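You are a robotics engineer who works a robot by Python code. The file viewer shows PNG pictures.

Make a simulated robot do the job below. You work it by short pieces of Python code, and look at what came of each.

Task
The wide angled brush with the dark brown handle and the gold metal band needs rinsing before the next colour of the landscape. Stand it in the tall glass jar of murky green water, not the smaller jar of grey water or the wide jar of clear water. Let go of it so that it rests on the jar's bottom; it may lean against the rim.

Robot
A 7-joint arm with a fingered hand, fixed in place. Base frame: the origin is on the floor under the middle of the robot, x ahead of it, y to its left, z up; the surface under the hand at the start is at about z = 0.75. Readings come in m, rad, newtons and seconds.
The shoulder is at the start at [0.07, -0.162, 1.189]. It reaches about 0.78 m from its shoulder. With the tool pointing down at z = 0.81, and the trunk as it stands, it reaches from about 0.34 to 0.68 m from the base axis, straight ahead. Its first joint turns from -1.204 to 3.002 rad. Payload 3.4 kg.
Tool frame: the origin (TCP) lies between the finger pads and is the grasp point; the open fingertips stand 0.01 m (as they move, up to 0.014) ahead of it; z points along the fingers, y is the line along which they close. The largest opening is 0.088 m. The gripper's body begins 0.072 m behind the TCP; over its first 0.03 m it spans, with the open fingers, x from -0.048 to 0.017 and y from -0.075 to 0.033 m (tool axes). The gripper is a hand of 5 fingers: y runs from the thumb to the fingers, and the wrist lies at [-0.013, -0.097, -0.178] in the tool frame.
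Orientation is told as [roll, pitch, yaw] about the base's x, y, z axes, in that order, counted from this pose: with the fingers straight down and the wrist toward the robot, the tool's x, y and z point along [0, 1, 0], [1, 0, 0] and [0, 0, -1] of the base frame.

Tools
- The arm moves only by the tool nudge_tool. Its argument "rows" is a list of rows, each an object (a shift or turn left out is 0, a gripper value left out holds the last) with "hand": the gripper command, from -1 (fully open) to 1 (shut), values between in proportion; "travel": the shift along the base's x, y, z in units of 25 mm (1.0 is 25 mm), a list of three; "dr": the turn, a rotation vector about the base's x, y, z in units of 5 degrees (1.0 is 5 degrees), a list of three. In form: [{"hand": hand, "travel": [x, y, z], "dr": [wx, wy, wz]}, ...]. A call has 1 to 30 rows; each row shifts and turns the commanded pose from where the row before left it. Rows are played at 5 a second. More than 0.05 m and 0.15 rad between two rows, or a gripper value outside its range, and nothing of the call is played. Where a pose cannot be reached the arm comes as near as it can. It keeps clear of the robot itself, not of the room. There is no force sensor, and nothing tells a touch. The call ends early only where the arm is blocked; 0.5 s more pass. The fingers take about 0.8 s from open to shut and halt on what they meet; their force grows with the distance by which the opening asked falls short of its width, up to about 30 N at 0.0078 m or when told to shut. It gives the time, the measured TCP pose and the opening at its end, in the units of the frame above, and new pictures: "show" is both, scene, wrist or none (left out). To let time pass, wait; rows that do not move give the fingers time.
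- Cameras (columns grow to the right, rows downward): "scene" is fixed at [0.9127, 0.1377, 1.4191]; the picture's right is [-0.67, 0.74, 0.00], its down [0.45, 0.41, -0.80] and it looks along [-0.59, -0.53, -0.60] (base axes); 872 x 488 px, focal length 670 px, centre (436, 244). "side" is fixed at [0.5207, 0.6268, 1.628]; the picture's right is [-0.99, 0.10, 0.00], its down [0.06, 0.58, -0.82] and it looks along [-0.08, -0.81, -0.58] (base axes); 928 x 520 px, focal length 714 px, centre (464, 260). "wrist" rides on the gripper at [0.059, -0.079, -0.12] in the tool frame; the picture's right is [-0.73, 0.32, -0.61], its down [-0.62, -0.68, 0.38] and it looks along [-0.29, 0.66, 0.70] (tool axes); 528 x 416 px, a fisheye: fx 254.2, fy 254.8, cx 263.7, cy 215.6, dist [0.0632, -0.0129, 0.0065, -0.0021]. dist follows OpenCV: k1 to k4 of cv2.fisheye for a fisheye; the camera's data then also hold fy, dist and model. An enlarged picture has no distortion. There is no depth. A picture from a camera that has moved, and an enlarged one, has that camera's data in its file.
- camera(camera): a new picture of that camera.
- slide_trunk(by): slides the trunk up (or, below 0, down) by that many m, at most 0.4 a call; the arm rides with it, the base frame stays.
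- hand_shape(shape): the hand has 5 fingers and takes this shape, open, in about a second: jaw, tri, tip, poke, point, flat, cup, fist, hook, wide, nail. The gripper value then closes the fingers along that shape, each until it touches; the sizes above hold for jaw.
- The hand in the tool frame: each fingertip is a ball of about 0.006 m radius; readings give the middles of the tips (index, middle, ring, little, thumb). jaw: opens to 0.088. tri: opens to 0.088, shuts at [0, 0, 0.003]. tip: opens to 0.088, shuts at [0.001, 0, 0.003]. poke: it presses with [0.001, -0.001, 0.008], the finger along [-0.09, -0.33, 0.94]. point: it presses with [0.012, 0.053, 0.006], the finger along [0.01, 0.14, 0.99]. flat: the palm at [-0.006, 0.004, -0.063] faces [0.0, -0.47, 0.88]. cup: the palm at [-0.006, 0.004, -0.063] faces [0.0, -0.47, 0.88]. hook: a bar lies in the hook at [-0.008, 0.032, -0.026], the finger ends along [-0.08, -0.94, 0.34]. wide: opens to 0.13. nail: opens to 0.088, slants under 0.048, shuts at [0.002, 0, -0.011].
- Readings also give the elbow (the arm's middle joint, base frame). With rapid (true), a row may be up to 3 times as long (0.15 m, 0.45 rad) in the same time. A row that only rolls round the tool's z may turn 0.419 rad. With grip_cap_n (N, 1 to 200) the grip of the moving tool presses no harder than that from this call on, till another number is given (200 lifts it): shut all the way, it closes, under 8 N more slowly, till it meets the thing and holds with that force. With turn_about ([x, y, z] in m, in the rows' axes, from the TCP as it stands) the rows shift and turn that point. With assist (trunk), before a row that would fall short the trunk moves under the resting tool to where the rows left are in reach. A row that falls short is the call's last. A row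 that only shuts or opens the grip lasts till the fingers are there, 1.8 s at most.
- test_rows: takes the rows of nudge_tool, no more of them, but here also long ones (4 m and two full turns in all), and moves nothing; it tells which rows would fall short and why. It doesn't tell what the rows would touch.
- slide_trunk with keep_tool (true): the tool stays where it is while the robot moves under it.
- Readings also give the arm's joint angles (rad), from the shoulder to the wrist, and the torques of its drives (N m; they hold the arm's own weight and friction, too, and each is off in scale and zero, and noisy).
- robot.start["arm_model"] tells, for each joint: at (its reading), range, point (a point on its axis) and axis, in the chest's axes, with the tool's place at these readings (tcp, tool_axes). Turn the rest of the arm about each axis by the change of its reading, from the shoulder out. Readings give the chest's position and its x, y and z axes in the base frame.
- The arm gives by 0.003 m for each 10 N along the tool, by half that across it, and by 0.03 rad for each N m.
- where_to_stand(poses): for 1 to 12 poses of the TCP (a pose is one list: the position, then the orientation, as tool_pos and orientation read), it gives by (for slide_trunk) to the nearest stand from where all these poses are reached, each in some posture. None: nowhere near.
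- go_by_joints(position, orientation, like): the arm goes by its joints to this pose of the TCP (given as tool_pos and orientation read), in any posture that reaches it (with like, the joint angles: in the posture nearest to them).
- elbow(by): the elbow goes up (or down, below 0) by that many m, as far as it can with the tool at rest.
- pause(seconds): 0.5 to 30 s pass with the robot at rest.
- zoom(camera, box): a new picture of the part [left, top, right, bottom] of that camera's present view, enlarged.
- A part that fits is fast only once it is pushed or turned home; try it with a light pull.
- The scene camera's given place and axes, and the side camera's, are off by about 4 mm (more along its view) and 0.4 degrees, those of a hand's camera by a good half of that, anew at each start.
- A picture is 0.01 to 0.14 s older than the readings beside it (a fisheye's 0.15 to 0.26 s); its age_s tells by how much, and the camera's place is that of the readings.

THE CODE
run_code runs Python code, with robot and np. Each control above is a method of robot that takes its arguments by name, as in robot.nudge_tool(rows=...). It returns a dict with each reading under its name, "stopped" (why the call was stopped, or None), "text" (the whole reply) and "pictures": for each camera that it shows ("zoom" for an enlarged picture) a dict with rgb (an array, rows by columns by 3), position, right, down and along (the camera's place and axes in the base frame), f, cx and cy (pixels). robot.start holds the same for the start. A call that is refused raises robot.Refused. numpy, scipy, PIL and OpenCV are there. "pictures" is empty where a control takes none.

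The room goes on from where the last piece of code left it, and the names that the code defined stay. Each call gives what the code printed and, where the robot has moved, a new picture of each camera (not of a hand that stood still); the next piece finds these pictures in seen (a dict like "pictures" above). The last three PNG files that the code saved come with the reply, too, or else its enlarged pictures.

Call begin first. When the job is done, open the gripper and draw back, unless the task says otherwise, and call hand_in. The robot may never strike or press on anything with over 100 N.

Request:
begin()

```text
The code runs in /workdir/runs/start0.
clock: 0.0
tool_pos: [0.43, -0.34, 1.086]
orientation: [0.001, -0.001, 0.0]
opening: 0.0877
shape: jaw
fingertips: [[0.0048, 0.0492, 0.0023], [-0.0091, 0.0501, 0.0035], [-0.023, 0.0494, -0.0006], [-0.0361, 0.0478, -0.0164], [0.0005, -0.05, 0.0005]]
joint angles: [-0.019, 1.726, 0.194, 2.115, 1.421, -1.103, 0.648]
joint torques: [5.24, 9.17, 4.82, -1.3, -0.23, 0.45, 0.01]
elbow: [0.0978, -0.4635, 1.24]
trunk travel left (down, up): [-0.675, 0.265]
chest position: [0.0001, -0.0027, 1.1879]
chest axes: [[1.0, -0.0002, -0.0001], [0.0002, 1.0, 0.0024], [0.0001, -0.0024, 1.0]]
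at 0 s; pictures: scene, wrist, side
```

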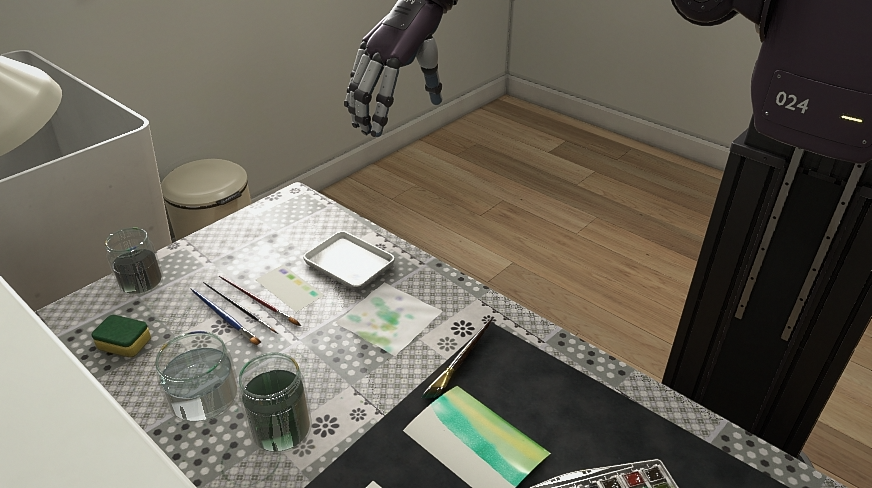

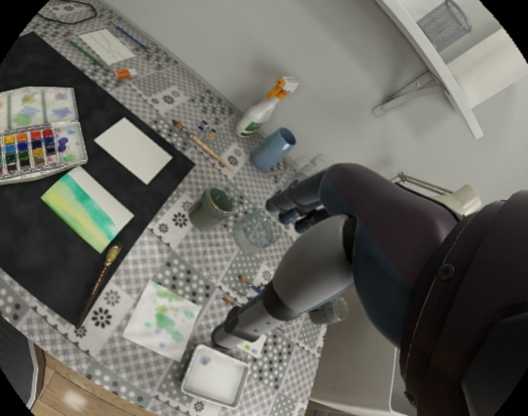

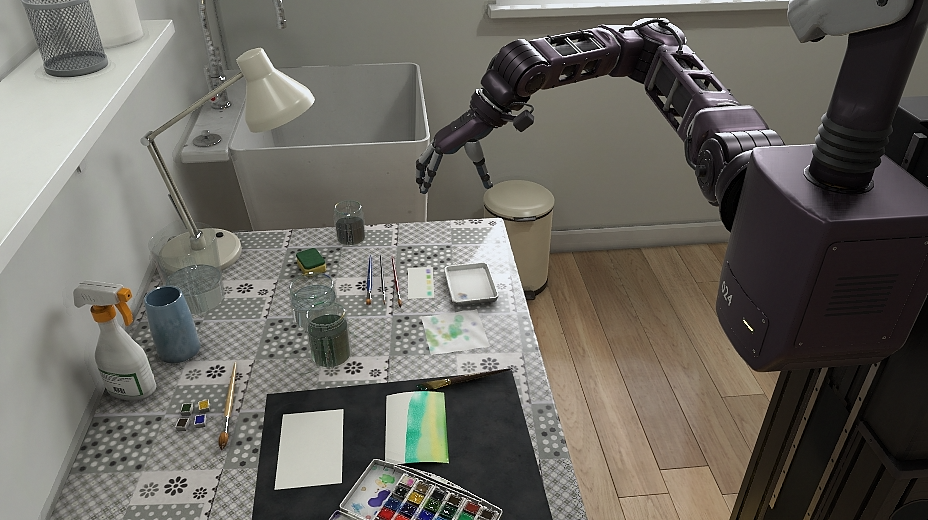

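```python
import json
print({k:v for k,v in robot.start.items() if k not in ('pictures','text')})
for k,p in robot.start['pictures'].items():
    print(k,{a:b for a,b in p.items() if a!='rgb'})
from PIL import Image
z1=robot.zoom(camera='scene',box=[390,300,540,420])
z2=robot.zoom(camera='side',box=[400,340,530,420])
z3=robot.zoom(camera='scene',box=[140,310,340,470])
for z in (z1,z2,z3):
    p=z['pictures']['zoom']; print(p['rgb'].shape,{a:b for a,b in p.items() if a!='rgb'})
```

```text
{'stopped': None, 'clock': 0.0, 'tool_pos': [0.43, -0.34, 1.086], 'orientation': [0.001, -0.001, 0.0], 'opening': 0.0877, 'shape': 'jaw', 'fingertips': [[0.0048, 0.0492, 0.0023], [-0.0091, 0.0501, 0.0035], [-0.023, 0.0494, -0.0006], [-0.0361, 0.0478, -0.0164], [0.0005, -0.05, 0.0005]], 'joint angles': [-0.019, 1.726, 0.194, 2.115, 1.421, -1.103, 0.648], 'joint torques': [5.24, 9.17, 4.82, -1.3, -0.23, 0.45, 0.01], 'elbow': [0.0978, -0.4635, 1.24], 'trunk travel left (down, up)': [-0.675, 0.265], 'chest position': [0.0001, -0.0027, 1.1879], 'chest axes': [[1.0, -0.0002, -0.0001], [0.0002, 1.0, 0.0024], [0.0001, -0.0024, 1.0]], 'arm_model': {'at': [-0.01868, 1.72543, 0.19373, 2.11604, 1.42035, -1.10252, 0.64752], 'range': [[-1.15192, 2.96706], [-0.40143, 2.56563], [-2.56563, 2.56563], [0.03491, 2.51327], [-2.86234, 2.86234], [-1.41372, 1.41372], [-3.00197, 3.00197]], 'point': [[0.0699, -0.0923, 0.0002], [0.0699, -0.1588, 0.0004], [0.0702, -0.2504, 0.0149], [0.0989, -0.4631, 0.0536], [0.1837, -0.4418, 0.0654], [0.3329, -0.3463, 0.0771], [0.366, -0.3465, 0.0332]], 'axis': [[0.0, -1.0, 0.0024], [-0.9998, 0.0, 0.0187], [0.0029, -0.9877, 0.1564], [-0.1743, 0.1535, 0.9726], [0.8404, 0.538, 0.0657], [0.4812, -0.7965, 0.3661], [0.6017, -0.0035, -0.7987]], 'slides': [False, False, False, False, False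, False, False], 'tcp': [0.4298, -0.3345, -0.1008], 'tool_axes': [[0.0007, 1.0, -0.0039], [1.0, -0.0007, -0.0001], [-0.0001, -0.0039, -1.0]]}}
scene {'position': array([0.9127, 0.1377, 1.4191]), 'right': array([-0.6706,  0.7418,  0.    ]), 'down': array([ 0.4482,  0.4052, -0.7968]), 'along': array([-0.5911, -0.5344, -0.6042]), 'f': 670.4, 'cx': 436.0, 'cy': 244.0, 'age_s': 0.109}
wrist {'position': array([ 0.3519, -0.2807,  1.2065]), 'right': array([ 0.322 , -0.7277,  0.6057]), 'down': array([-0.6827, -0.6217, -0.3839]), 'along': array([ 0.6559, -0.2899, -0.697 ]), 'f': 254.2, 'cx': 263.7, 'cy': 215.6, 'fy': 254.8, 'dist': array([ 0.0632, -0.0129,  0.0065, -0.0021]), 'model': 'fisheye', 'age_s': 0.213}
side {'position': array([0.5207, 0.6268, 1.628 ]), 'right': array([-0.9946,  0.1033,  0.    ]), 'down': array([ 0.0598,  0.5753, -0.8158]), 'along': array([-0.0843, -0.8114, -0.5784]), 'f': 714.3, 'cx': 464.0, 'cy': 260.0, 'age_s': 0.125}
(488, 872, 3) {'position': array([0.9127, 0.1377, 1.4191]), 'right': array([-0.6706,  0.7418,  0.    ]), 'down': array([ 0.4482,  0.4052, -0.7968]), 'along': array([-0.5911, -0.5344, -0.6042]), 'f': 2726.2, 'cx': 318.1, 'cy': -227.7, 'age_s': 0.109}
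(520, 928, 3) {'position': array([0.5207, 0.6268, 1.628 ]), 'right': array([-0.9946,  0.1033,  0.    ]), 'down': array([ 0.0598,  0.5753, -0.8158]), 'along': array([-0.0843, -0.8114, -0.5784]), 'f': 4643.2, 'cx': 457.5, 'cy': -520.0, 'age_s': 0.125}
(488, 872, 3) {'position': array([0.9127, 0.1377, 1.4191]), 'right': array([-0.6706,  0.7418,  0.    ]), 'down': array([ 0.4482,  0.4052, -0.7968]), 'along': array([-0.5911, -0.5344, -0.6042]), 'f': 2044.7, 'cx': 1033.8, 'cy': -201.3, 'age_s': 0.109}
at 0 s; pictures: 002_zoom.png, 003_zoom.png, 004_zoom.png
```

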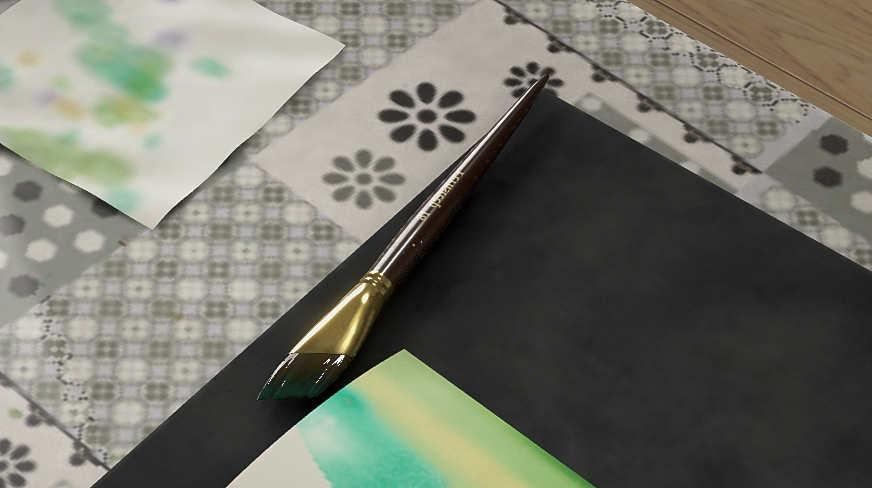

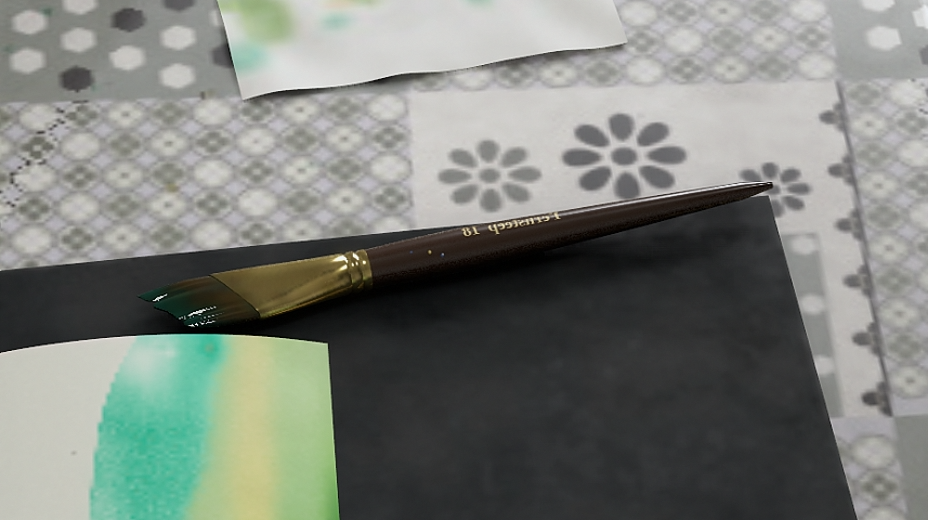

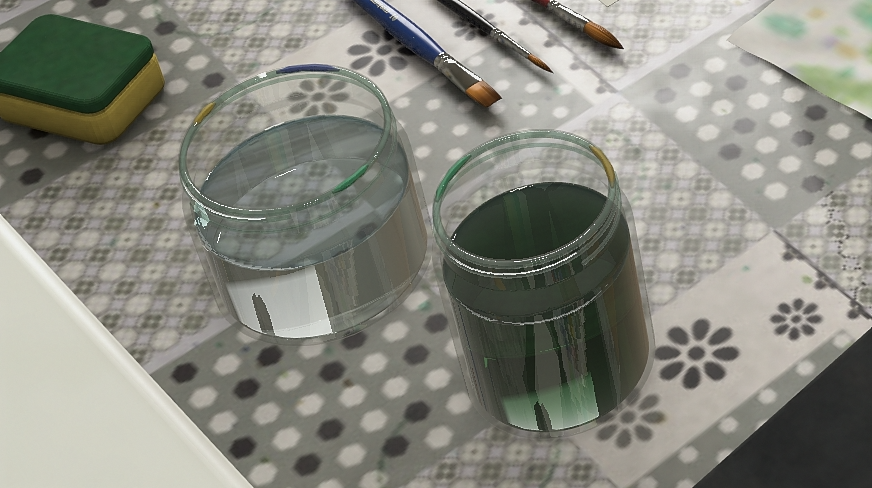

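```python
z4=robot.zoom(camera='side',box=[265,265,395,375])
z5=robot.zoom(camera='side',box=[130,180,400,380])
def ray(p,u,v):
    import cv2
    if p.get('model')=='fisheye':
        K=np.array([[p['f'],0,p['cx']],[0,p['fy'],p['cy']],[0,0,1]])
        x,y=cv2.fisheye.undistortPoints(np.array([[[u,v]]],float),K,np.array(p['dist']))[0,0]
    else:
        x=(u-p['cx'])/p['f']; y=(v-p['cy'])/p['f']
    d=np.array(p['along'])+x*np.array(p['right'])+y*np.array(p['down'])
    return np.array(p['position']),d/np.linalg.norm(d)
def tri(*obs):
    A=np.zeros((3,3));b=np.zeros(3);rs=[]
    for p,u,v in obs:
        o,d=ray(p,u,v);M=np.eye(3)-np.outer(d,d);A+=M;b+=M@o;rs.append((o,M))
    X=np.linalg.solve(A,b)
    return X.round(4),[round(float(np.linalg.norm(M@(X-o))),4) for o,M in rs]
def onz(p,u,v,z):
    o,d=ray(p,u,v);return (o+d*(z-o[2])/d[2]).round(4)
def proj(p,X):
    import cv2
    d=np.array(X,float)-p['position'];c=np.array([d@p['right'],d@p['down'],d@p['along']])
    if p.get('model')=='fisheye':
        r=np.hypot(c[0],c[1]);th=np.arctan2(r,c[2]);k=p['dist'];td=th*(1+k[0]*th**2+k[1]*th**4+k[2]*th**6+k[3]*th**8)
        return np.array([p['f']*td*c[0]/r+p['cx'],p['fy']*td*c[1]/r+p['cy']])
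    return np.array([p['f']*c[0]/c[2]+p['cx'],p['f']*c[1]/c[2]+p['cy']])
P1,P2,P3,P4=[z['pictures']['zoom'] for z in (z1,z2,z3,z4)]
print('end',tri((P1,548,74),(P2,773,185)))
print('ferrule',tri((P1,377,280),(P2,368,270)))
print('tip',tri((P1,258,400),(P2,137,296)))
print('heel',tri((P1,322,395),(P2,187,326)))
print('mat corner',tri((P1,549,91),(P2,769,196)))
print('flower',tri((P1,426,117),(P2,624,156)))
print('flower2',tri((P1,363,179),(P2,489,175)))
print('paper',tri((P1,404,349),(P2,328,343)))
```

```text
end (array([ 0.3415, -0.2691,  0.7544]), [0.003, 0.003])
ferrule (array([ 0.452 , -0.2522,  0.751 ]), [0.0032, 0.0032])
tip (array([ 0.5134, -0.2479,  0.7511]), [0.0024, 0.0024])
heel (array([ 0.501 , -0.2323,  0.7547]), [0.0025, 0.0025])
mat corner (array([ 0.3431, -0.2675,  0.7502]), [0.0016, 0.0016])
flower (array([ 0.3785, -0.2937,  0.7448]), [0.0025, 0.0025])
flower2 (array([ 0.416, -0.29 ,  0.745]), [0.0026, 0.0026])
paper (array([ 0.4647, -0.2299,  0.747 ]), [0.0024, 0.0024])
at 0 s; pictures: 005_zoom.png, 006_zoom.png
```

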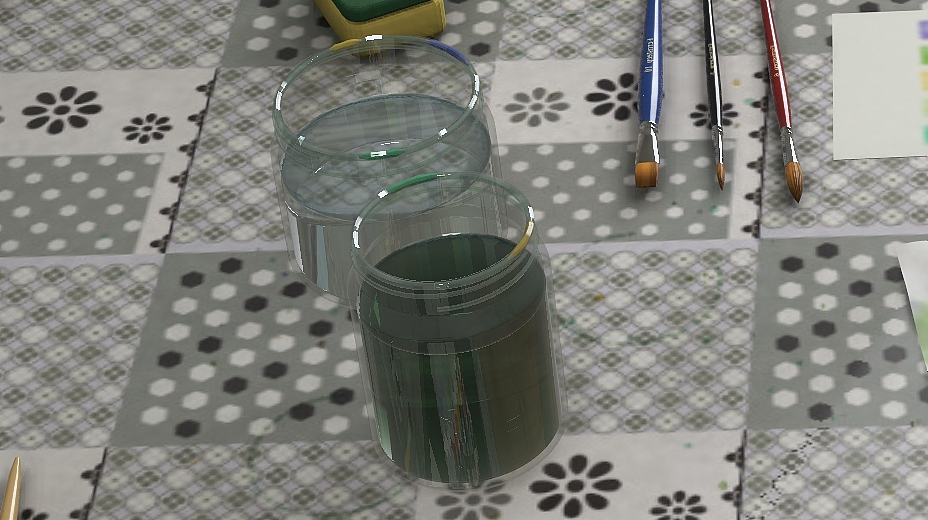

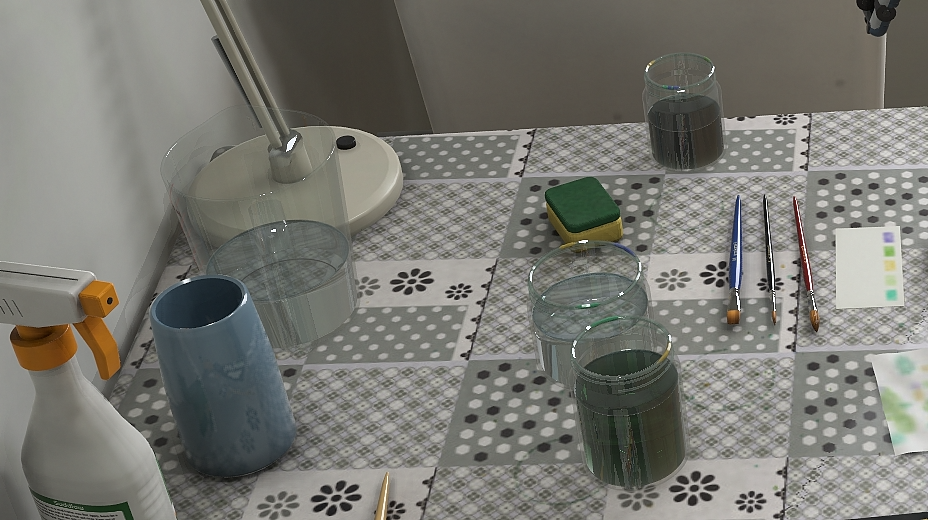

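```python
z6=robot.zoom(camera='scene',box=[225,345,325,455])
z7=robot.zoom(camera='side',box=[290,295,370,375])
P6,P7=[z['pictures']['zoom'] for z in (z6,z7)]
from scipy.optimize import least_squares
pts3=[(433,215),(445,178),(490,141),(540,129),(590,141),(620,190),(600,232),(560,260),(510,273),(460,261)]
pts4=[(353,235),(372,196),(410,177),(445,172),(490,178),(525,198),(536,222),(520,258),(480,281),(440,288),(395,281),(365,262)]
def fitc(obs,z0=0.85):
    def res(q):
        r=[]
        for p,pts in obs:
            for u,v in pts:
                X=onz(p,u,v,q[2]) if False else (lambda o,d:o+d*(q[2]-o[2])/d[2])(*ray(p,u,v))
                r.append(np.hypot(X[0]-q[0],X[1]-q[1])-q[3])
        return r
    s=least_squares(res,[0.65,-0.3,z0,0.035]);return s.x.round(4),np.abs(s.fun).max().round(4)
print(fitc([(P3,pts3),(P4,pts4)]))
for z in (0.84,0.85,0.86):
    for p,pts in ((P3,pts3),(P4,pts4)):
        X=np.array([onz(p,u,v,z) for u,v in pts])
        s=least_squares(lambda q:np.hypot(X[:,0]-q[0],X[:,1]-q[1])-q[2],[0.65,-0.3,0.035]);print(z,s.x.round(4))
print('flower near jar',tri((P3,696,353),(P4,575,485)))
print('flower near jar',tri((P3,796,318),(P4,679,510)))
```

```text
(array([ 0.6578, -0.3464,  0.8408,  0.0338]), np.float64(0.0048))
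0.84 [ 0.6557 -0.3495  0.0346]
0.84 [ 0.6595 -0.3452  0.0333]
0.85 [ 0.6602 -0.3411  0.034 ]
0.85 [ 0.6577 -0.3329  0.0328]
0.86 [ 0.6646 -0.3327  0.0334]
0.86 [ 0.656  -0.3205  0.0324]
flower near jar (array([ 0.6189, -0.3104,  0.7437]), [0.0024, 0.0024])
flower near jar (array([ 0.5802, -0.2933,  0.7436]), [0.0025, 0.0025])
at 0 s; pictures: 007_zoom.png, 008_zoom.png
```

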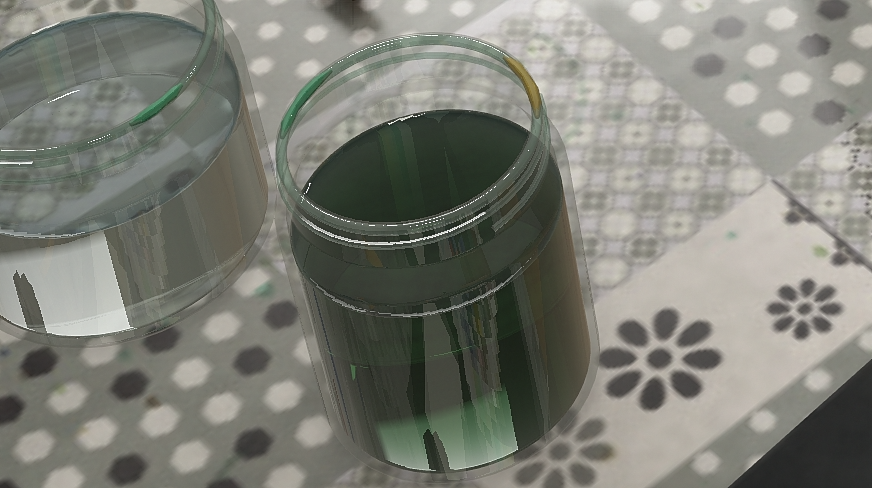

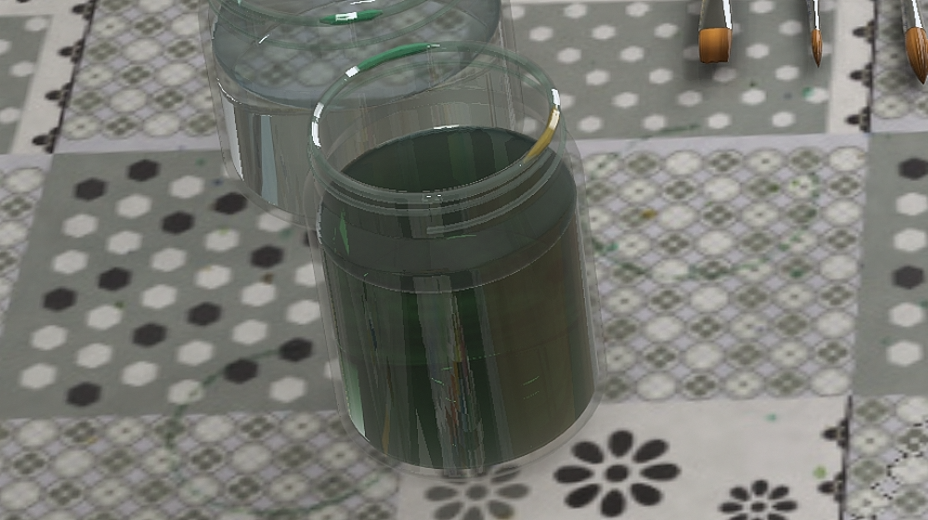

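```python
from scipy.spatial.transform import Rotation as Rot
R0=np.array([[0,1,0],[1,0,0],[0,0,-1]],float).T
def R_of(o): return Rot.from_euler('xyz',o).as_matrix()@R0
def o_of(R): return Rot.from_matrix(R@R0.T).as_euler('xyz')
def brief(r):
    print({k:r.get(k) for k in ('stopped','clock','tool_pos','orientation','opening','joint angles','elbow')}); print('tips',r.get('fingertips'))
r=robot.hand_shape(shape='nail');brief(r)
r=robot.nudge_tool(rows=[{'hand':0.5}]);brief(r)
robot.zoom(camera='scene',box=[320,0,480,150])
robot.zoom(camera='side',box=[390,80,550,210])
def Rz(a): return Rot.from_euler('z',a,degrees=True).as_matrix()
def Rx(a): return Rot.from_euler('x',a,degrees=True).as_matrix()
def Ry(a): return Rot.from_euler('y',a,degrees=True).as_matrix()
for name,p,R in [('graspA',[0.39,-0.26,0.765],Rz(98.7)@R0),('graspB',[0.39,-0.26,0.765],Rz(-81.3)@R0)]+[('upA%d'%a,[0.655,-0.345,0.88],Rz(a)@Rx(80)@R0) for a in (0,-30,-60,-90)]+[('dnB%d'%a,[0.655,-0.345,0.88],Rz(a)@Rx(-80)@R0) for a in (0,30,60,90)]:
    try:
        w=robot.where_to_stand(poses=[list(p)+list(o_of(R))]);print(name,w['text'])
    except Exception as e: print(name,e)
```

```text
{'stopped': None, 'clock': 0.9, 'tool_pos': [0.4299, -0.3397, 1.0857], 'orientation': [0.001, -0.001, 0.001], 'opening': 0.0879, 'joint angles': [-0.017, 1.724, 0.192, 2.117, 1.419, -1.103, 0.648], 'elbow': [0.0978, -0.4635, 1.24]}
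tips [[0.0, 0.049, 0.0022], [-0.0084, -0.0025, -0.0365], [-0.0211, -0.0068, -0.0419], [-0.0304, -0.0072, -0.0468], [0.0005, -0.05, 0.0005]]
{'stopped': None, 'clock': 3.5, 'tool_pos': [0.4306, -0.3383, 1.0871], 'orientation': [0.001, -0.001, 0.001], 'opening': 0.0215, 'joint angles': [-0.028, 1.735, 0.197, 2.115, 1.424, -1.094, 0.653], 'elbow': [0.0971, -0.4677, 1.243]}
tips [[0.0029, 0.0171, -0.0109], [-0.0084, -0.0033, -0.0389], [-0.0211, -0.0064, -0.0472], [-0.0316, -0.0069, -0.0524], [0.0023, -0.0183, -0.0109]]
graspA by: -0.1
graspB by: 0.0
upA0 by: None
upA-30 by: -0.3
upA-60 by: -0.2
upA-90 by: -0.1
dnB0 by: -0.2
dnB30 by: -0.1
dnB60 by: -0.1
dnB90 by: -0.2
at 3 s; pictures: scene, wrist, side, 011_zoom.png, 012_zoom.png
```

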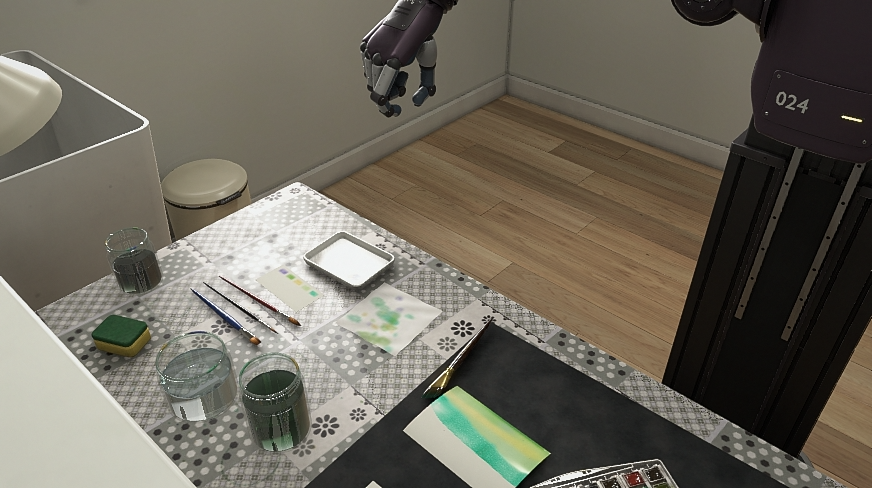

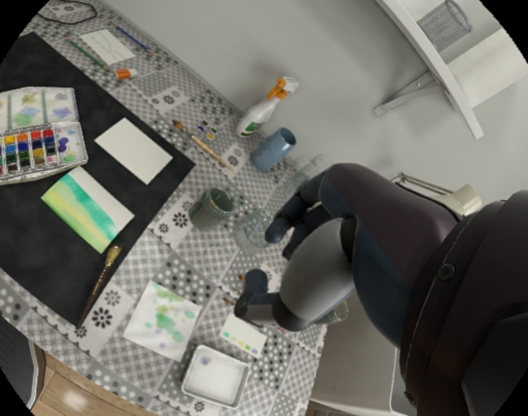

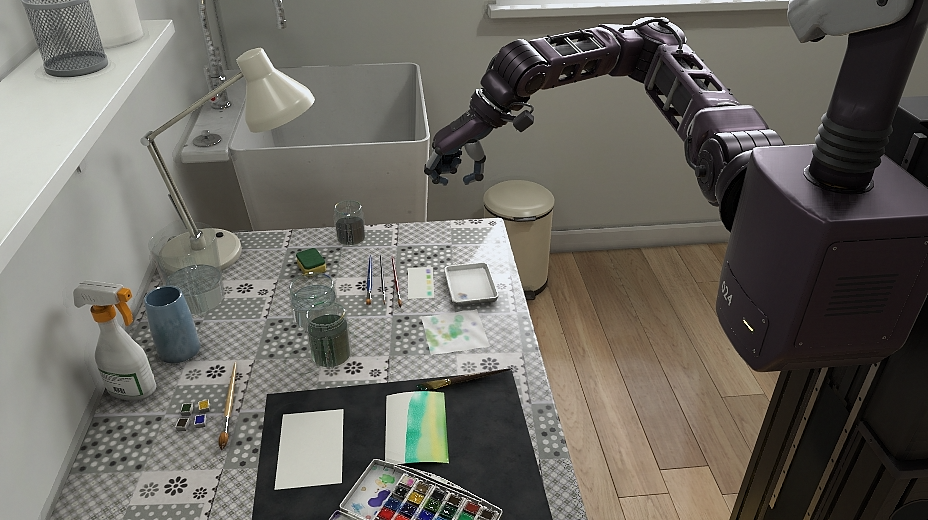

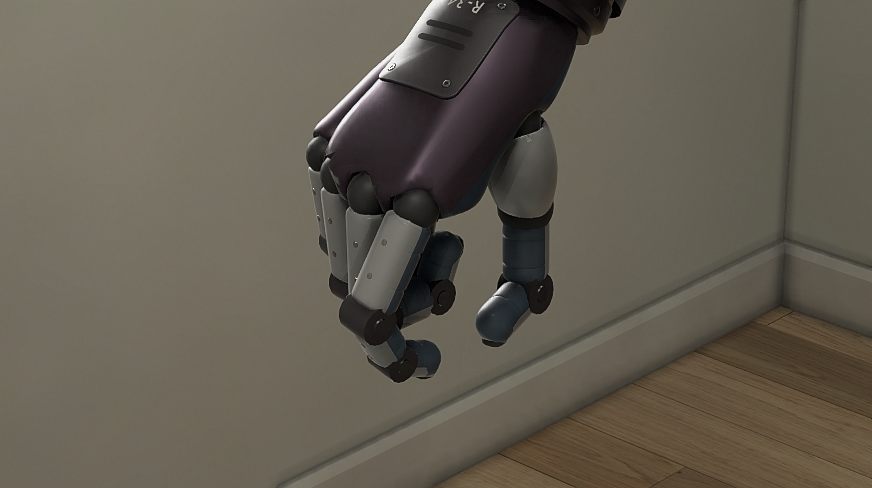

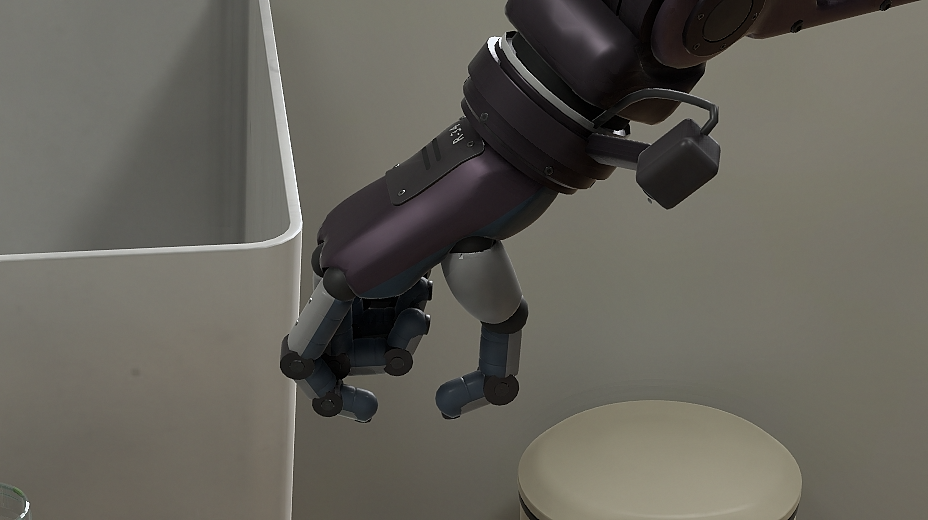

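```python
S={'r':r}
def cur():
    r=S['r'];return np.array(r['tool_pos']),R_of(r['orientation'])
def rows_between(p0,Ra,p1,Rb,step=0.02,astep=5.0,hand=None):
    dp=np.array(p1)-np.array(p0);rv=Rot.from_matrix(Rb@Ra.T).as_rotvec(degrees=True)
    n=max(1,int(np.ceil(max(np.linalg.norm(dp)/step,np.linalg.norm(rv)/astep))))
    row={'travel':[float(a) for a in dp/n/0.025],'dr':[float(a) for a in rv/n/5]}
    if hand is not None: row['hand']=hand
    return [dict(row) for _ in range(n)]
def long_row(p0,Ra,p1,Rb): return rows_between(p0,Ra,p1,Rb,10,400)
def go(p1,Rb=None,step=0.02,astep=5.0,show=None,**kw):
    p0,Ra=cur()
    if Rb is None: Rb=Ra
    rows=rows_between(p0,Ra,p1,Rb,step,astep)
    while rows:
        a=dict(rows=rows[:30],**kw);rows=rows[30:]
        if show and not rows: a['show']=show
        r=robot.nudge_tool(**a);S['r']=r
        if r['stopped']: print('STOPPED',r['text']);break
    brief(r);return r
RB=Rz(-81.3)@R0
p0,Ra=cur()
way=[(p0,Ra),([0.39,-0.26,0.95],RB),([0.39,-0.26,0.75],RB),([0.42,-0.26,0.98],RB),([0.55,-0.30,1.02],Rz(40)@Rx(-85)@R0),([0.66,-0.345,1.02],Rz(40)@Rx(-85)@R0),([0.67,-0.36,0.87],Rz(40)@Rx(-75)@R0)]
rows=[]
for (a,A),(b,B) in zip(way[:-1],way[1:]): rows+=long_row(a,A,b,B)
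print(robot.test_rows(rows=rows)['text'])
print(robot.where_to_stand(poses=[list(map(float,p))+list(map(float,o_of(R))) for p,R in way[1:]])['text'])
```

```text
would fall short: row 2, 3, 4, 5, 6 (row 2: joint 1, 2, 7 at its end (1 is at the shoulder); short by 0.135 m and 0.0 rad; another posture of the arm reaches the last pose; with assist the robot looks for a place from which the rows are in reach)
fingertips at the last pose, as now bent (base frame): [[0.675, -0.341, 0.87], [0.644, -0.335, 0.887], [0.639, -0.333, 0.902], [0.637, -0.332, 0.913], [0.649, -0.363, 0.87]]
by: -0.1
at 3 s; pictures: scene, wrist, side
```

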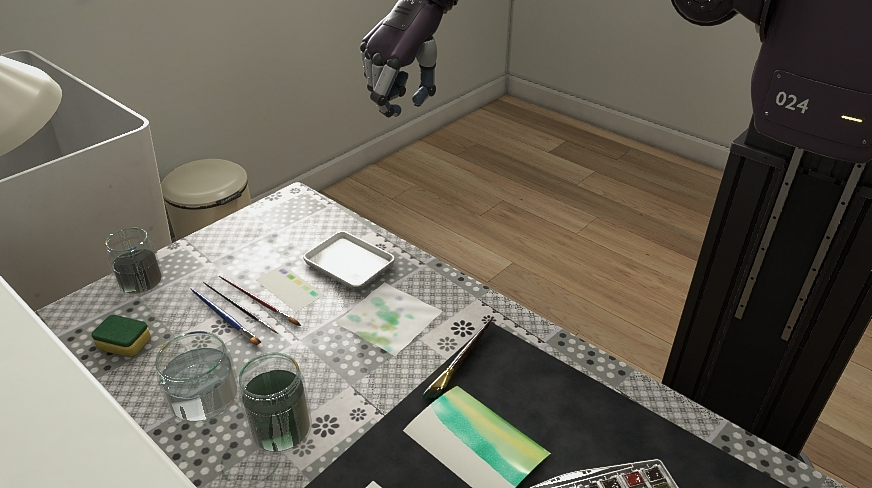

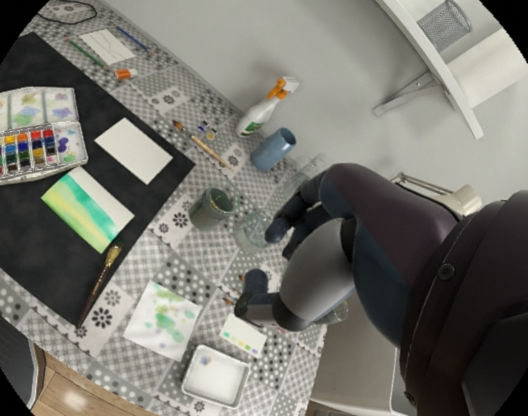

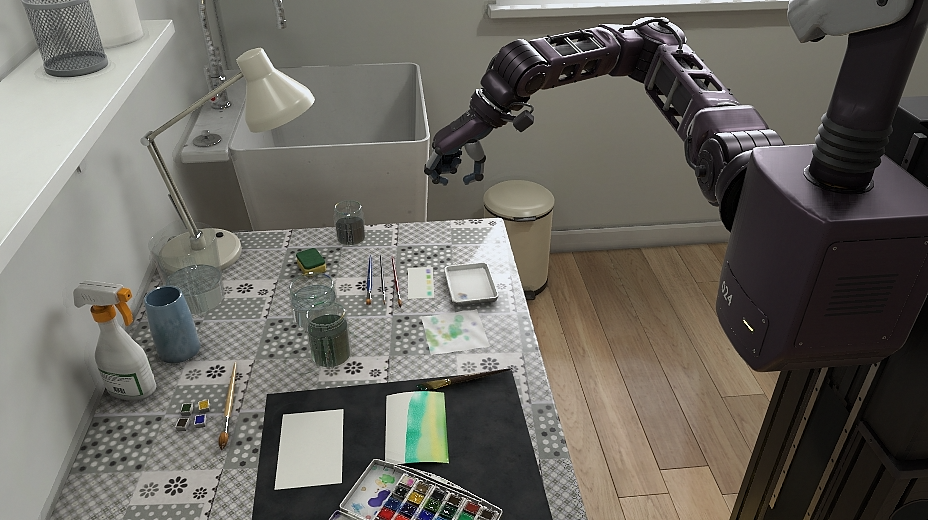

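```python
AM=robot.start['arm_model'];q0=np.array(AM['at']);rng=np.array(AM['range']);PT=np.array(AM['point']);AX=np.array(AM['axis']);AX/=np.linalg.norm(AX,axis=1)[:,None]
CP=np.array(robot.start['chest position']);CA=np.array(robot.start['chest axes']).T
def rod(a,t):
    K=np.array([[0,-a[2],a[1]],[a[2],0,-a[0]],[-a[1],a[0],0]]);return np.eye(3)+np.sin(t)*K+(1-np.cos(t))*K@K
def fk(q,dz=0,full=False):
    R=np.eye(3);t=np.zeros(3);pts=[];axs=[]
    for i in range(7):
        pts.append(CP+[0,0,dz]+CA@(R@PT[i]+t));axs.append(CA@R@AX[i])
        Ri=rod(AX[i],q[i]-q0[i]);t=t+R@(PT[i]-Ri@PT[i]);R=R@Ri
    p=CP+[0,0,dz]+CA@(R@np.array(AM['tcp'])+t);Rt=CA@R@np.array(AM['tool_axes']).T
    return (p,Rt,np.array(pts),np.array(axs)) if full else (p,Rt)
mid=rng.mean(1);half=(rng[:,1]-rng[:,0])/2
def ik(p,R,qs,dz=0,w=0.02,it=120):
    q=np.array(qs,float)
    for k in range(it):
        a,A,pts,axs=fk(q,dz,True)
        e=np.r_[np.array(p)-a,0.3*Rot.from_matrix(R@A.T).as_rotvec()]
        J=np.r_[np.cross(axs,a-pts).T,0.3*axs.T]
        Jp=J.T@np.linalg.inv(J@J.T+1e-4*np.eye(6))
        g=-w*((q-mid)/half)**5*5 if k<it-15 else np.zeros(7)
        dq=Jp@e+(np.eye(7)-Jp@J)@g
        dq*=min(1,0.3/max(1e-9,np.abs(dq).max()))
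        q=np.clip(q+dq,rng[:,0],rng[:,1])
    return q,np.linalg.norm(e)
def sols(p,R,dz,n=14):
    rs=np.random.default_rng(0);out=[]
    for k in range(n):
        q,e=ik(p,R,mid+half*rs.uniform(-.8,.8,7),dz)
        if e<0.001 and not any(np.abs(q-o).max()<0.5 for o in out): out.append(q)
    return out
RA=Rz(98.7)@R0
for name,p,R in [('graspB',[0.39,-0.26,0.75],RB),('graspA',[0.39,-0.26,0.75],RA),('dnB40',[0.67,-0.36,0.87],Rz(40)@Rx(-75)@R0),('dnB70',[0.67,-0.36,0.87],Rz(70)@Rx(-75)@R0),('upA-60',[0.67,-0.34,0.88],Rz(-60)@Rx(60)@R0)]:
    for dz in (0,-0.1):
        for q in sols(p,R,dz):
            print(name,dz,q.round(2),'margin',(half-np.abs(q-mid)).min().round(2),'elbow',fk(q,dz,True)[2][3].round(2))
```

```text
graspB 0 [ 0.1  -0.38  0.4   1.84  2.23  1.39 -2.2 ] margin 0.02 elbow [ 0.13 -0.06  0.9 ]
graspB 0 [ 1.41  0.65 -2.39  1.84 -2.23  1.39 -0.17] margin 0.02 elbow [ 0.32 -0.33  1.13]
graspB -0.1 [ 1.79  0.67 -2.54  2.11 -2.04  1.41 -0.17] margin 0.0 elbow [ 0.32 -0.34  1.12]
graspB -0.1 [ 1.79  0.67 -2.54  2.11  1.1  -1.41  2.98] margin 0.0 elbow [ 0.32 -0.34  1.12]
graspA 0 [ 0.95  1.05 -1.61  1.39 -1.    0.94  1.36] margin 0.48 elbow [ 0.21 -0.42  1.08]
graspA 0 [ 1.45  0.03  2.45  1.4   1.51  1.34 -0.04] margin 0.08 elbow [ 0.37 -0.19  1.13]
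graspA 0 [ 0.69  1.03 -1.2   1.4   1.93 -1.07 -1.7 ] margin 0.34 elbow [ 0.19 -0.41  1.05]
graspA -0.1 [ 1.18  1.21 -1.63  1.66 -1.04  1.05  1.58] margin 0.36 elbow [ 0.19 -0.44  1.04]
graspA -0.1 [ 1.78  0.04  2.48  1.66  1.3   1.3  -0.04] margin 0.09 elbow [ 0.38 -0.19  1.13]
graspA -0.1 [ 0.93  1.2  -1.3   1.66  2.   -1.14 -1.51] margin 0.27 elbow [ 0.18 -0.44  1.01]
dnB40 0 [ 1.04  0.79 -1.62  1.16  2.58  0.68 -2.38] margin 0.28 elbow [ 0.27 -0.36  1.07]
dnB40 0 [ 0.73 -0.19  1.01  1.16 -2.54  0.56  0.36] margin 0.22 elbow [ 0.29 -0.13  0.97]
dnB40 0 [ 0.48  0.19  0.2   1.16  0.23 -0.31 -1.57] margin 0.59 elbow [ 0.23 -0.22  0.93]
dnB40 0 [ 0.47  0.36 -0.1   1.16 -0.16 -0.3  -0.88] margin 0.76 elbow [ 0.23 -0.27  0.94]
dnB40 0 [ 0.75  0.74 -1.04  1.16 -0.6  -0.54  0.39] margin 0.88 elbow [ 0.25 -0.35  1.02]
dnB40 0 [ 1.32 -0.17  2.2   1.16  0.31 -0.89  2.56] margin 0.23 elbow [ 0.37 -0.13  1.1 ]
dnB40 -0.1 [ 0.53  0.21  0.2   1.45  0.14 -0.65 -1.46] margin 0.61 elbow [ 0.25 -0.23  0.84]
dnB40 -0.1 [ 0.52  0.46 -0.13  1.45  0.03 -0.62 -0.96] margin 0.79 elbow [ 0.23 -0.3   0.86]
dnB40 -0.1 [ 0.84  0.87 -0.98  1.45 -0.18 -0.67 -0.01] margin 0.74 elbow [ 0.24 -0.38  0.96]
dnB40 -0.1 [ 1.67 -0.18  2.35  1.45  0.06 -0.95  2.54] margin 0.22 elbow [ 0.38 -0.13  1.1 ]
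dnB70 0 [ 0.96  0.86 -1.47  0.92  0.78  0.4  -0.81] margin 0.88 elbow [ 0.25 -0.38  1.06]
dnB70 0 [ 0.56  0.35  0.32  0.92 -1.75  0.79  0.36] margin 0.62 elbow [ 0.25 -0.28  0.96]
dnB70 0 [ 0.55  0.4   0.2   0.92  1.5  -0.73 -2.77] margin 0.23 elbow [ 0.24 -0.29  0.96]
dnB70 0 [ 0.76  0.82 -1.    0.92  0.07  0.33 -0.39] margin 0.88 elbow [ 0.24 -0.37  1.03]
dnB70 0 [ 1.13  0.85 -1.85  0.92 -1.97 -0.51  2.16] margin 0.72 elbow [ 0.27 -0.38  1.09]
dnB70 -0.1 [ 1.18  1.06 -1.54  1.25  0.86  0.18 -0.82] margin 1.03 elbow [ 0.23 -0.42  1.02]
dnB70 -0.1 [ 0.55  0.51  0.12  1.25 -1.89  0.77  0.88] margin 0.64 elbow [ 0.23 -0.32  0.87]
dnB70 -0.1 [ 0.54  0.57  0.03  1.25  1.32 -0.71 -2.23] margin 0.7 elbow [ 0.23 -0.33  0.88]
dnB70 -0.1 [ 0.95  1.03 -1.16  1.25 -0.19  0.13  0.07] margin 1.22 elbow [ 0.22 -0.41  0.99]
dnB70 -0.1 [ 1.36  1.04 -1.84  1.25 -1.91 -0.27  2.08] margin 0.72 elbow [ 0.24 -0.41  1.04]
upA-60 0 [ 0.48  0.36  0.09  1.2  -2.83  0.56 -1.94] margin 0.03 elbow [ 0.23 -0.27  0.95]
upA-60 0 [ 1.1  -0.19  1.63  1.2   0.1  -0.84 -0.37] margin 0.21 elbow [ 0.34 -0.13  1.05]
upA-60 0 [ 0.52  0.62 -0.36  1.2   0.2  -0.48  1.8 ] margin 0.93 elbow [ 0.22 -0.33  0.98]
upA-60 0 [ 1.4   0.83 -2.21  1.2  -0.3  -0.55 -2.68] margin 0.33 elbow [ 0.29 -0.37  1.13]
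upA-60 -0.1 [ 0.58  0.67 -0.25  1.44 -2.81  0.79 -1.48] margin 0.05 elbow [ 0.23 -0.35  0.9 ]
upA-60 -0.1 [ 1.43 -0.25  1.83  1.44 -0.2  -0.97 -0.43] margin 0.15 elbow [ 0.37 -0.11  1.04]
upA-60 -0.1 [ 1.8   0.89 -2.46  1.44 -0.03 -0.56 -2.85] margin 0.1 elbow [ 0.28 -0.39  1.11]
upA-60 -0.1 [ 0.63  0.78 -0.43  1.44  0.33 -0.75  1.84] margin 0.67 elbow [ 0.23 -0.37  0.92]
upA-60 -0.1 [ 1.72 -0.1   2.3   1.44  2.85  0.88  2.25] margin 0.02 elbow [ 0.38 -0.15  1.11]
at 3 s; pictures: none, as the robot has not moved
```

```python
RG=Rz(98.7)@R0@Ry(-22)
p0,Ra=cur()
for psi in (-30,-45,-60):
    way=[(p0,Ra),([0.39,-0.26,0.93],RG),([0.39,-0.26,0.745],RG),([0.39,-0.26,0.98],RG),([0.47,-0.30,1.02],Rz(10)@Rx(60)@R0),([0.58,-0.33,1.02],Rz(psi)@Rx(66)@R0),([0.66,-0.345,1.02],Rz(psi)@Rx(66)@R0),([0.68,-0.33,0.87],Rz(psi)@Rx(53)@R0)]
    rows=[]
    for (a,A),(b,B) in zip(way[:-1],way[1:]): rows+=long_row(a,A,b,B)
    print(psi,robot.test_rows(rows=rows)['text'])
    q=np.array(S['r']['joint angles'])
    for (a,A),(b,B) in zip(way[:-1],way[1:]):
        rv=Rot.from_matrix(B@A.T).as_rotvec()
        for t in np.linspace(0,1,10)[1:]:
            q,e=ik(np.array(a)+(np.array(b)-a)*t,Rot.from_rotvec(rv*t).as_matrix()@A,q,0,it=30)
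        print(q.round(2),round(e,4),(half-np.abs(q-mid)).min().round(2))
```

```text
-30 every row is in reach
fingertips at the last pose, as now bent (base frame): [[0.69, -0.345, 0.878], [0.659, -0.36, 0.887], [0.649, -0.37, 0.881], [0.643, -0.379, 0.876], [0.66, -0.328, 0.878]]
[ 0.13  1.35 -0.27  2.01  1.89 -1.04 -1.54] 0.0 0.37
[ 0.13  1.03 -0.57  1.59  1.75 -0.89 -1.93] 0.0 0.52
[ 0.34  1.47 -0.41  2.05  2.01 -1.05 -1.5 ] 0.0 0.37
[ 0.41  1.21 -0.32  1.45  2.3  -1.11 -0.03] 0.0 0.3
[ 0.34  1.   -0.13  1.56  1.5  -0.62  0.81] 0.0 0.79
[ 0.74  0.78 -0.23  1.09  1.52 -0.78  0.51] 0.0 0.63
[ 0.81  0.54 -0.21  0.61  1.44 -0.7   0.03] 0.0 0.57
-45 every row is in reach
fingertips at the last pose, as now bent (base frame): [[0.686, -0.347, 0.878], [0.652, -0.353, 0.887], [0.64, -0.361, 0.881], [0.632, -0.368, 0.876], [0.661, -0.323, 0.878]]
[ 0.13  1.35 -0.27  2.01  1.89 -1.04 -1.54] 0.0 0.37
[ 0.13  1.03 -0.57  1.59  1.75 -0.89 -1.93] 0.0 0.52
[ 0.34  1.47 -0.41  2.05  2.01 -1.05 -1.5 ] 0.0 0.37
[ 0.41  1.21 -0.32  1.45  2.3  -1.11 -0.03] 0.0 0.3
[ 0.24  0.97 -0.08  1.78  0.8  -0.63  1.53] 0.0 0.73
[ 0.61  0.83 -0.28  1.37  0.96 -0.6   1.22] 0.0 0.81
[ 0.66  0.64 -0.45  0.98  0.91 -0.45  0.98] 0.0 0.95
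-60 every row is in reach
fingertips at the last pose, as now bent (base frame): [[0.681, -0.349, 0.878], [0.647, -0.345, 0.887], [0.633, -0.35, 0.881], [0.624, -0.354, 0.876], [0.664, -0.318, 0.878]]
[ 0.13  1.35 -0.27  2.01  1.89 -1.04 -1.54] 0.0 0.37
[ 0.13  1.03 -0.57  1.59  1.75 -0.89 -1.93] 0.0 0.52
[ 0.34  1.47 -0.41  2.05  2.01 -1.05 -1.5 ] 0.0 0.37
[ 0.41  1.21 -0.32  1.45  2.3  -1.11 -0.03] 0.0 0.3
[ 0.23  0.72  0.03  1.93  0.33 -0.93  1.76] 0.0 0.48
[ 0.53  0.59 -0.04  1.54  0.37 -0.83  1.53] 0.0 0.58
[ 0.55  0.42 -0.09  1.14  0.2  -0.64  1.38] 0.0 0.78
at 3 s; pictures: scene, wrist, side
```

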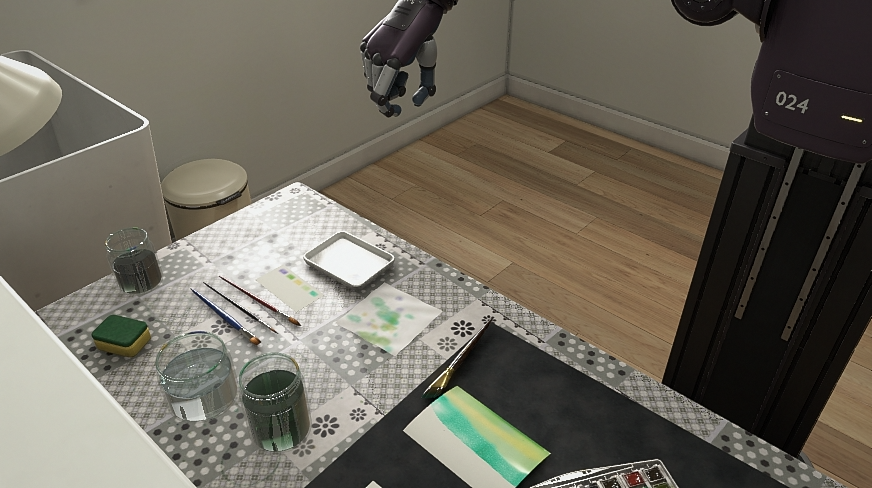

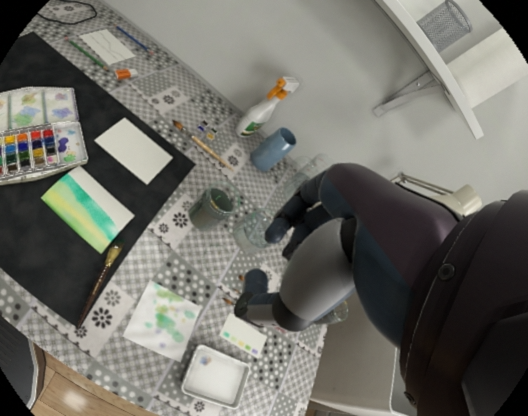

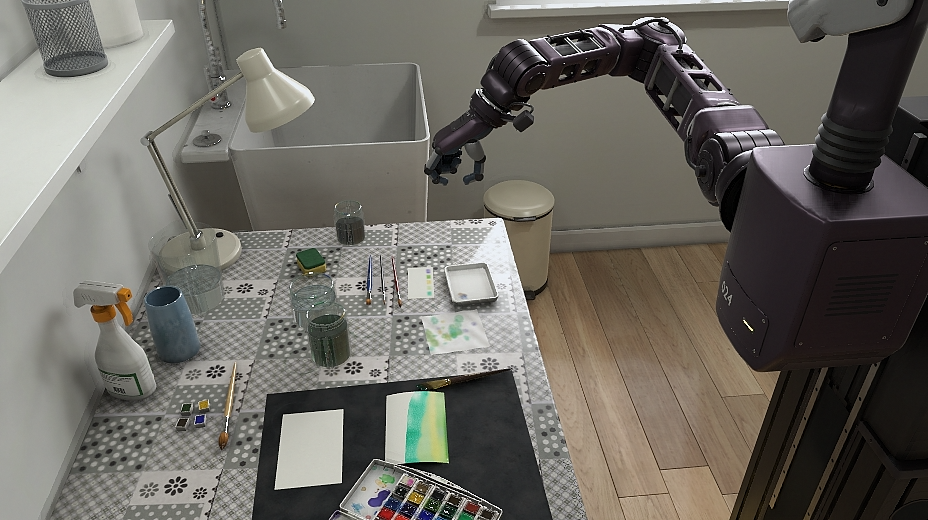

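```python
W0=robot.start['pictures']['wrist']
r=go([0.39,-0.26,0.93],RG)
robot.pause(seconds=0.6)
W1=robot.camera(camera='wrist')['pictures']['wrist']
for X in ([0.3415,-0.2691,0.7544],[0.452,-0.2522,0.751],[0.5134,-0.2479,0.7511]): print(proj(W1,X).round(1))
```

```text
{'stopped': None, 'clock': 8.1, 'tool_pos': [0.389, -0.2613, 0.9287], 'orientation': [-0.384, 0.001, 1.722], 'opening': 0.0215, 'joint angles': [0.044, 1.225, -0.101, 2.011, 1.787, -1.171, -1.491], 'elbow': [0.1035, -0.4508, 1.0842]}
tips [[0.0029, 0.0171, -0.0109], [-0.0084, -0.0033, -0.0389], [-0.0211, -0.0064, -0.0472], [-0.0316, -0.0069, -0.0524], [0.0023, -0.0183, -0.0109]]
[ 89.5 229.4]
[157.9 294.8]
[187.5 323.5]
at 9 s; pictures: scene, wrist, side
```

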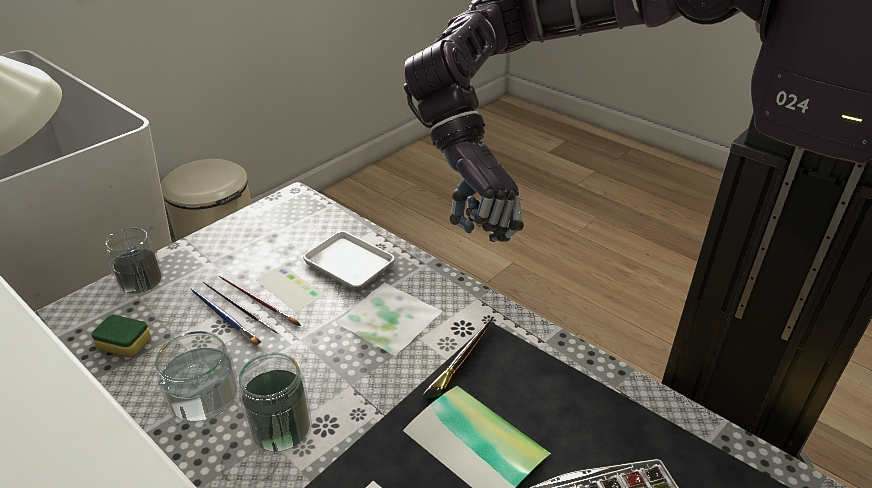

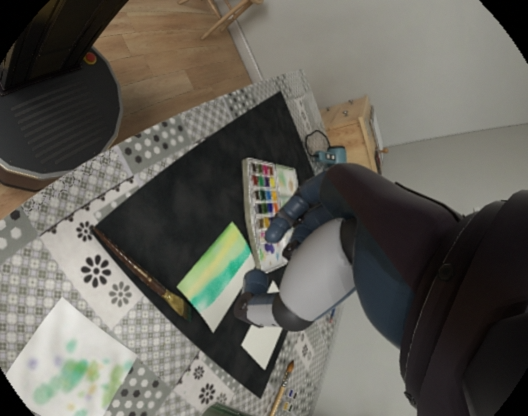

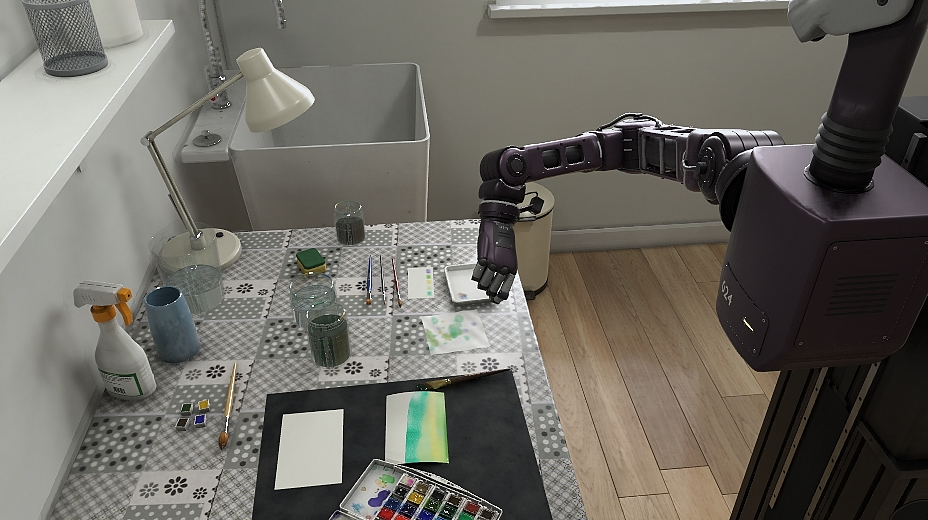

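```python
WZ1=robot.zoom(camera='wrist',box=[60,205,220,335])['pictures']['zoom']
print({a:b for a,b in WZ1.items() if a!='rgb'})
r=go([0.39,-0.26,0.80],RG,step=0.015)
robot.pause(seconds=0.6)
W2=robot.camera(camera='wrist')['pictures']['wrist']
for X in ([0.3415,-0.2691,0.7544],[0.452,-0.2522,0.751],[0.5134,-0.2479,0.7511]): print(proj(W2,X).round(1))
WZ2=robot.zoom(camera='wrist',box=[85,170,305,350])['pictures']['zoom']
```

```text
{'position': array([ 0.3045, -0.3538,  1.0193]), 'right': array([0.393 , 0.3871, 0.8341]), 'down': array([ 0.8142, -0.5682, -0.1198]), 'along': array([ 0.4275,  0.7262, -0.5384]), 'f': 593.3, 'cx': 630.8, 'cy': 94.4, 'age_s': 0.204}
{'stopped': None, 'clock': 10.9, 'tool_pos': [0.3919, -0.2574, 0.8004], 'orientation': [-0.384, -0.001, 1.72], 'opening': 0.0215, 'joint angles': [0.009, 0.995, -0.269, 1.763, 1.618, -1.084, -1.745], 'elbow': [0.097, -0.415, 1.0134]}
tips [[0.0029, 0.0171, -0.0109], [-0.0084, -0.0033, -0.0389], [-0.0211, -0.0064, -0.0472], [-0.0316, -0.0069, -0.0524], [0.0023, -0.0183, -0.0109]]
[154.1 212.3]
[240.2 307.9]
[269.3 341.5]
at 12 s; pictures: scene, wrist, side, 035_zoom.png, 039_zoom.png
```

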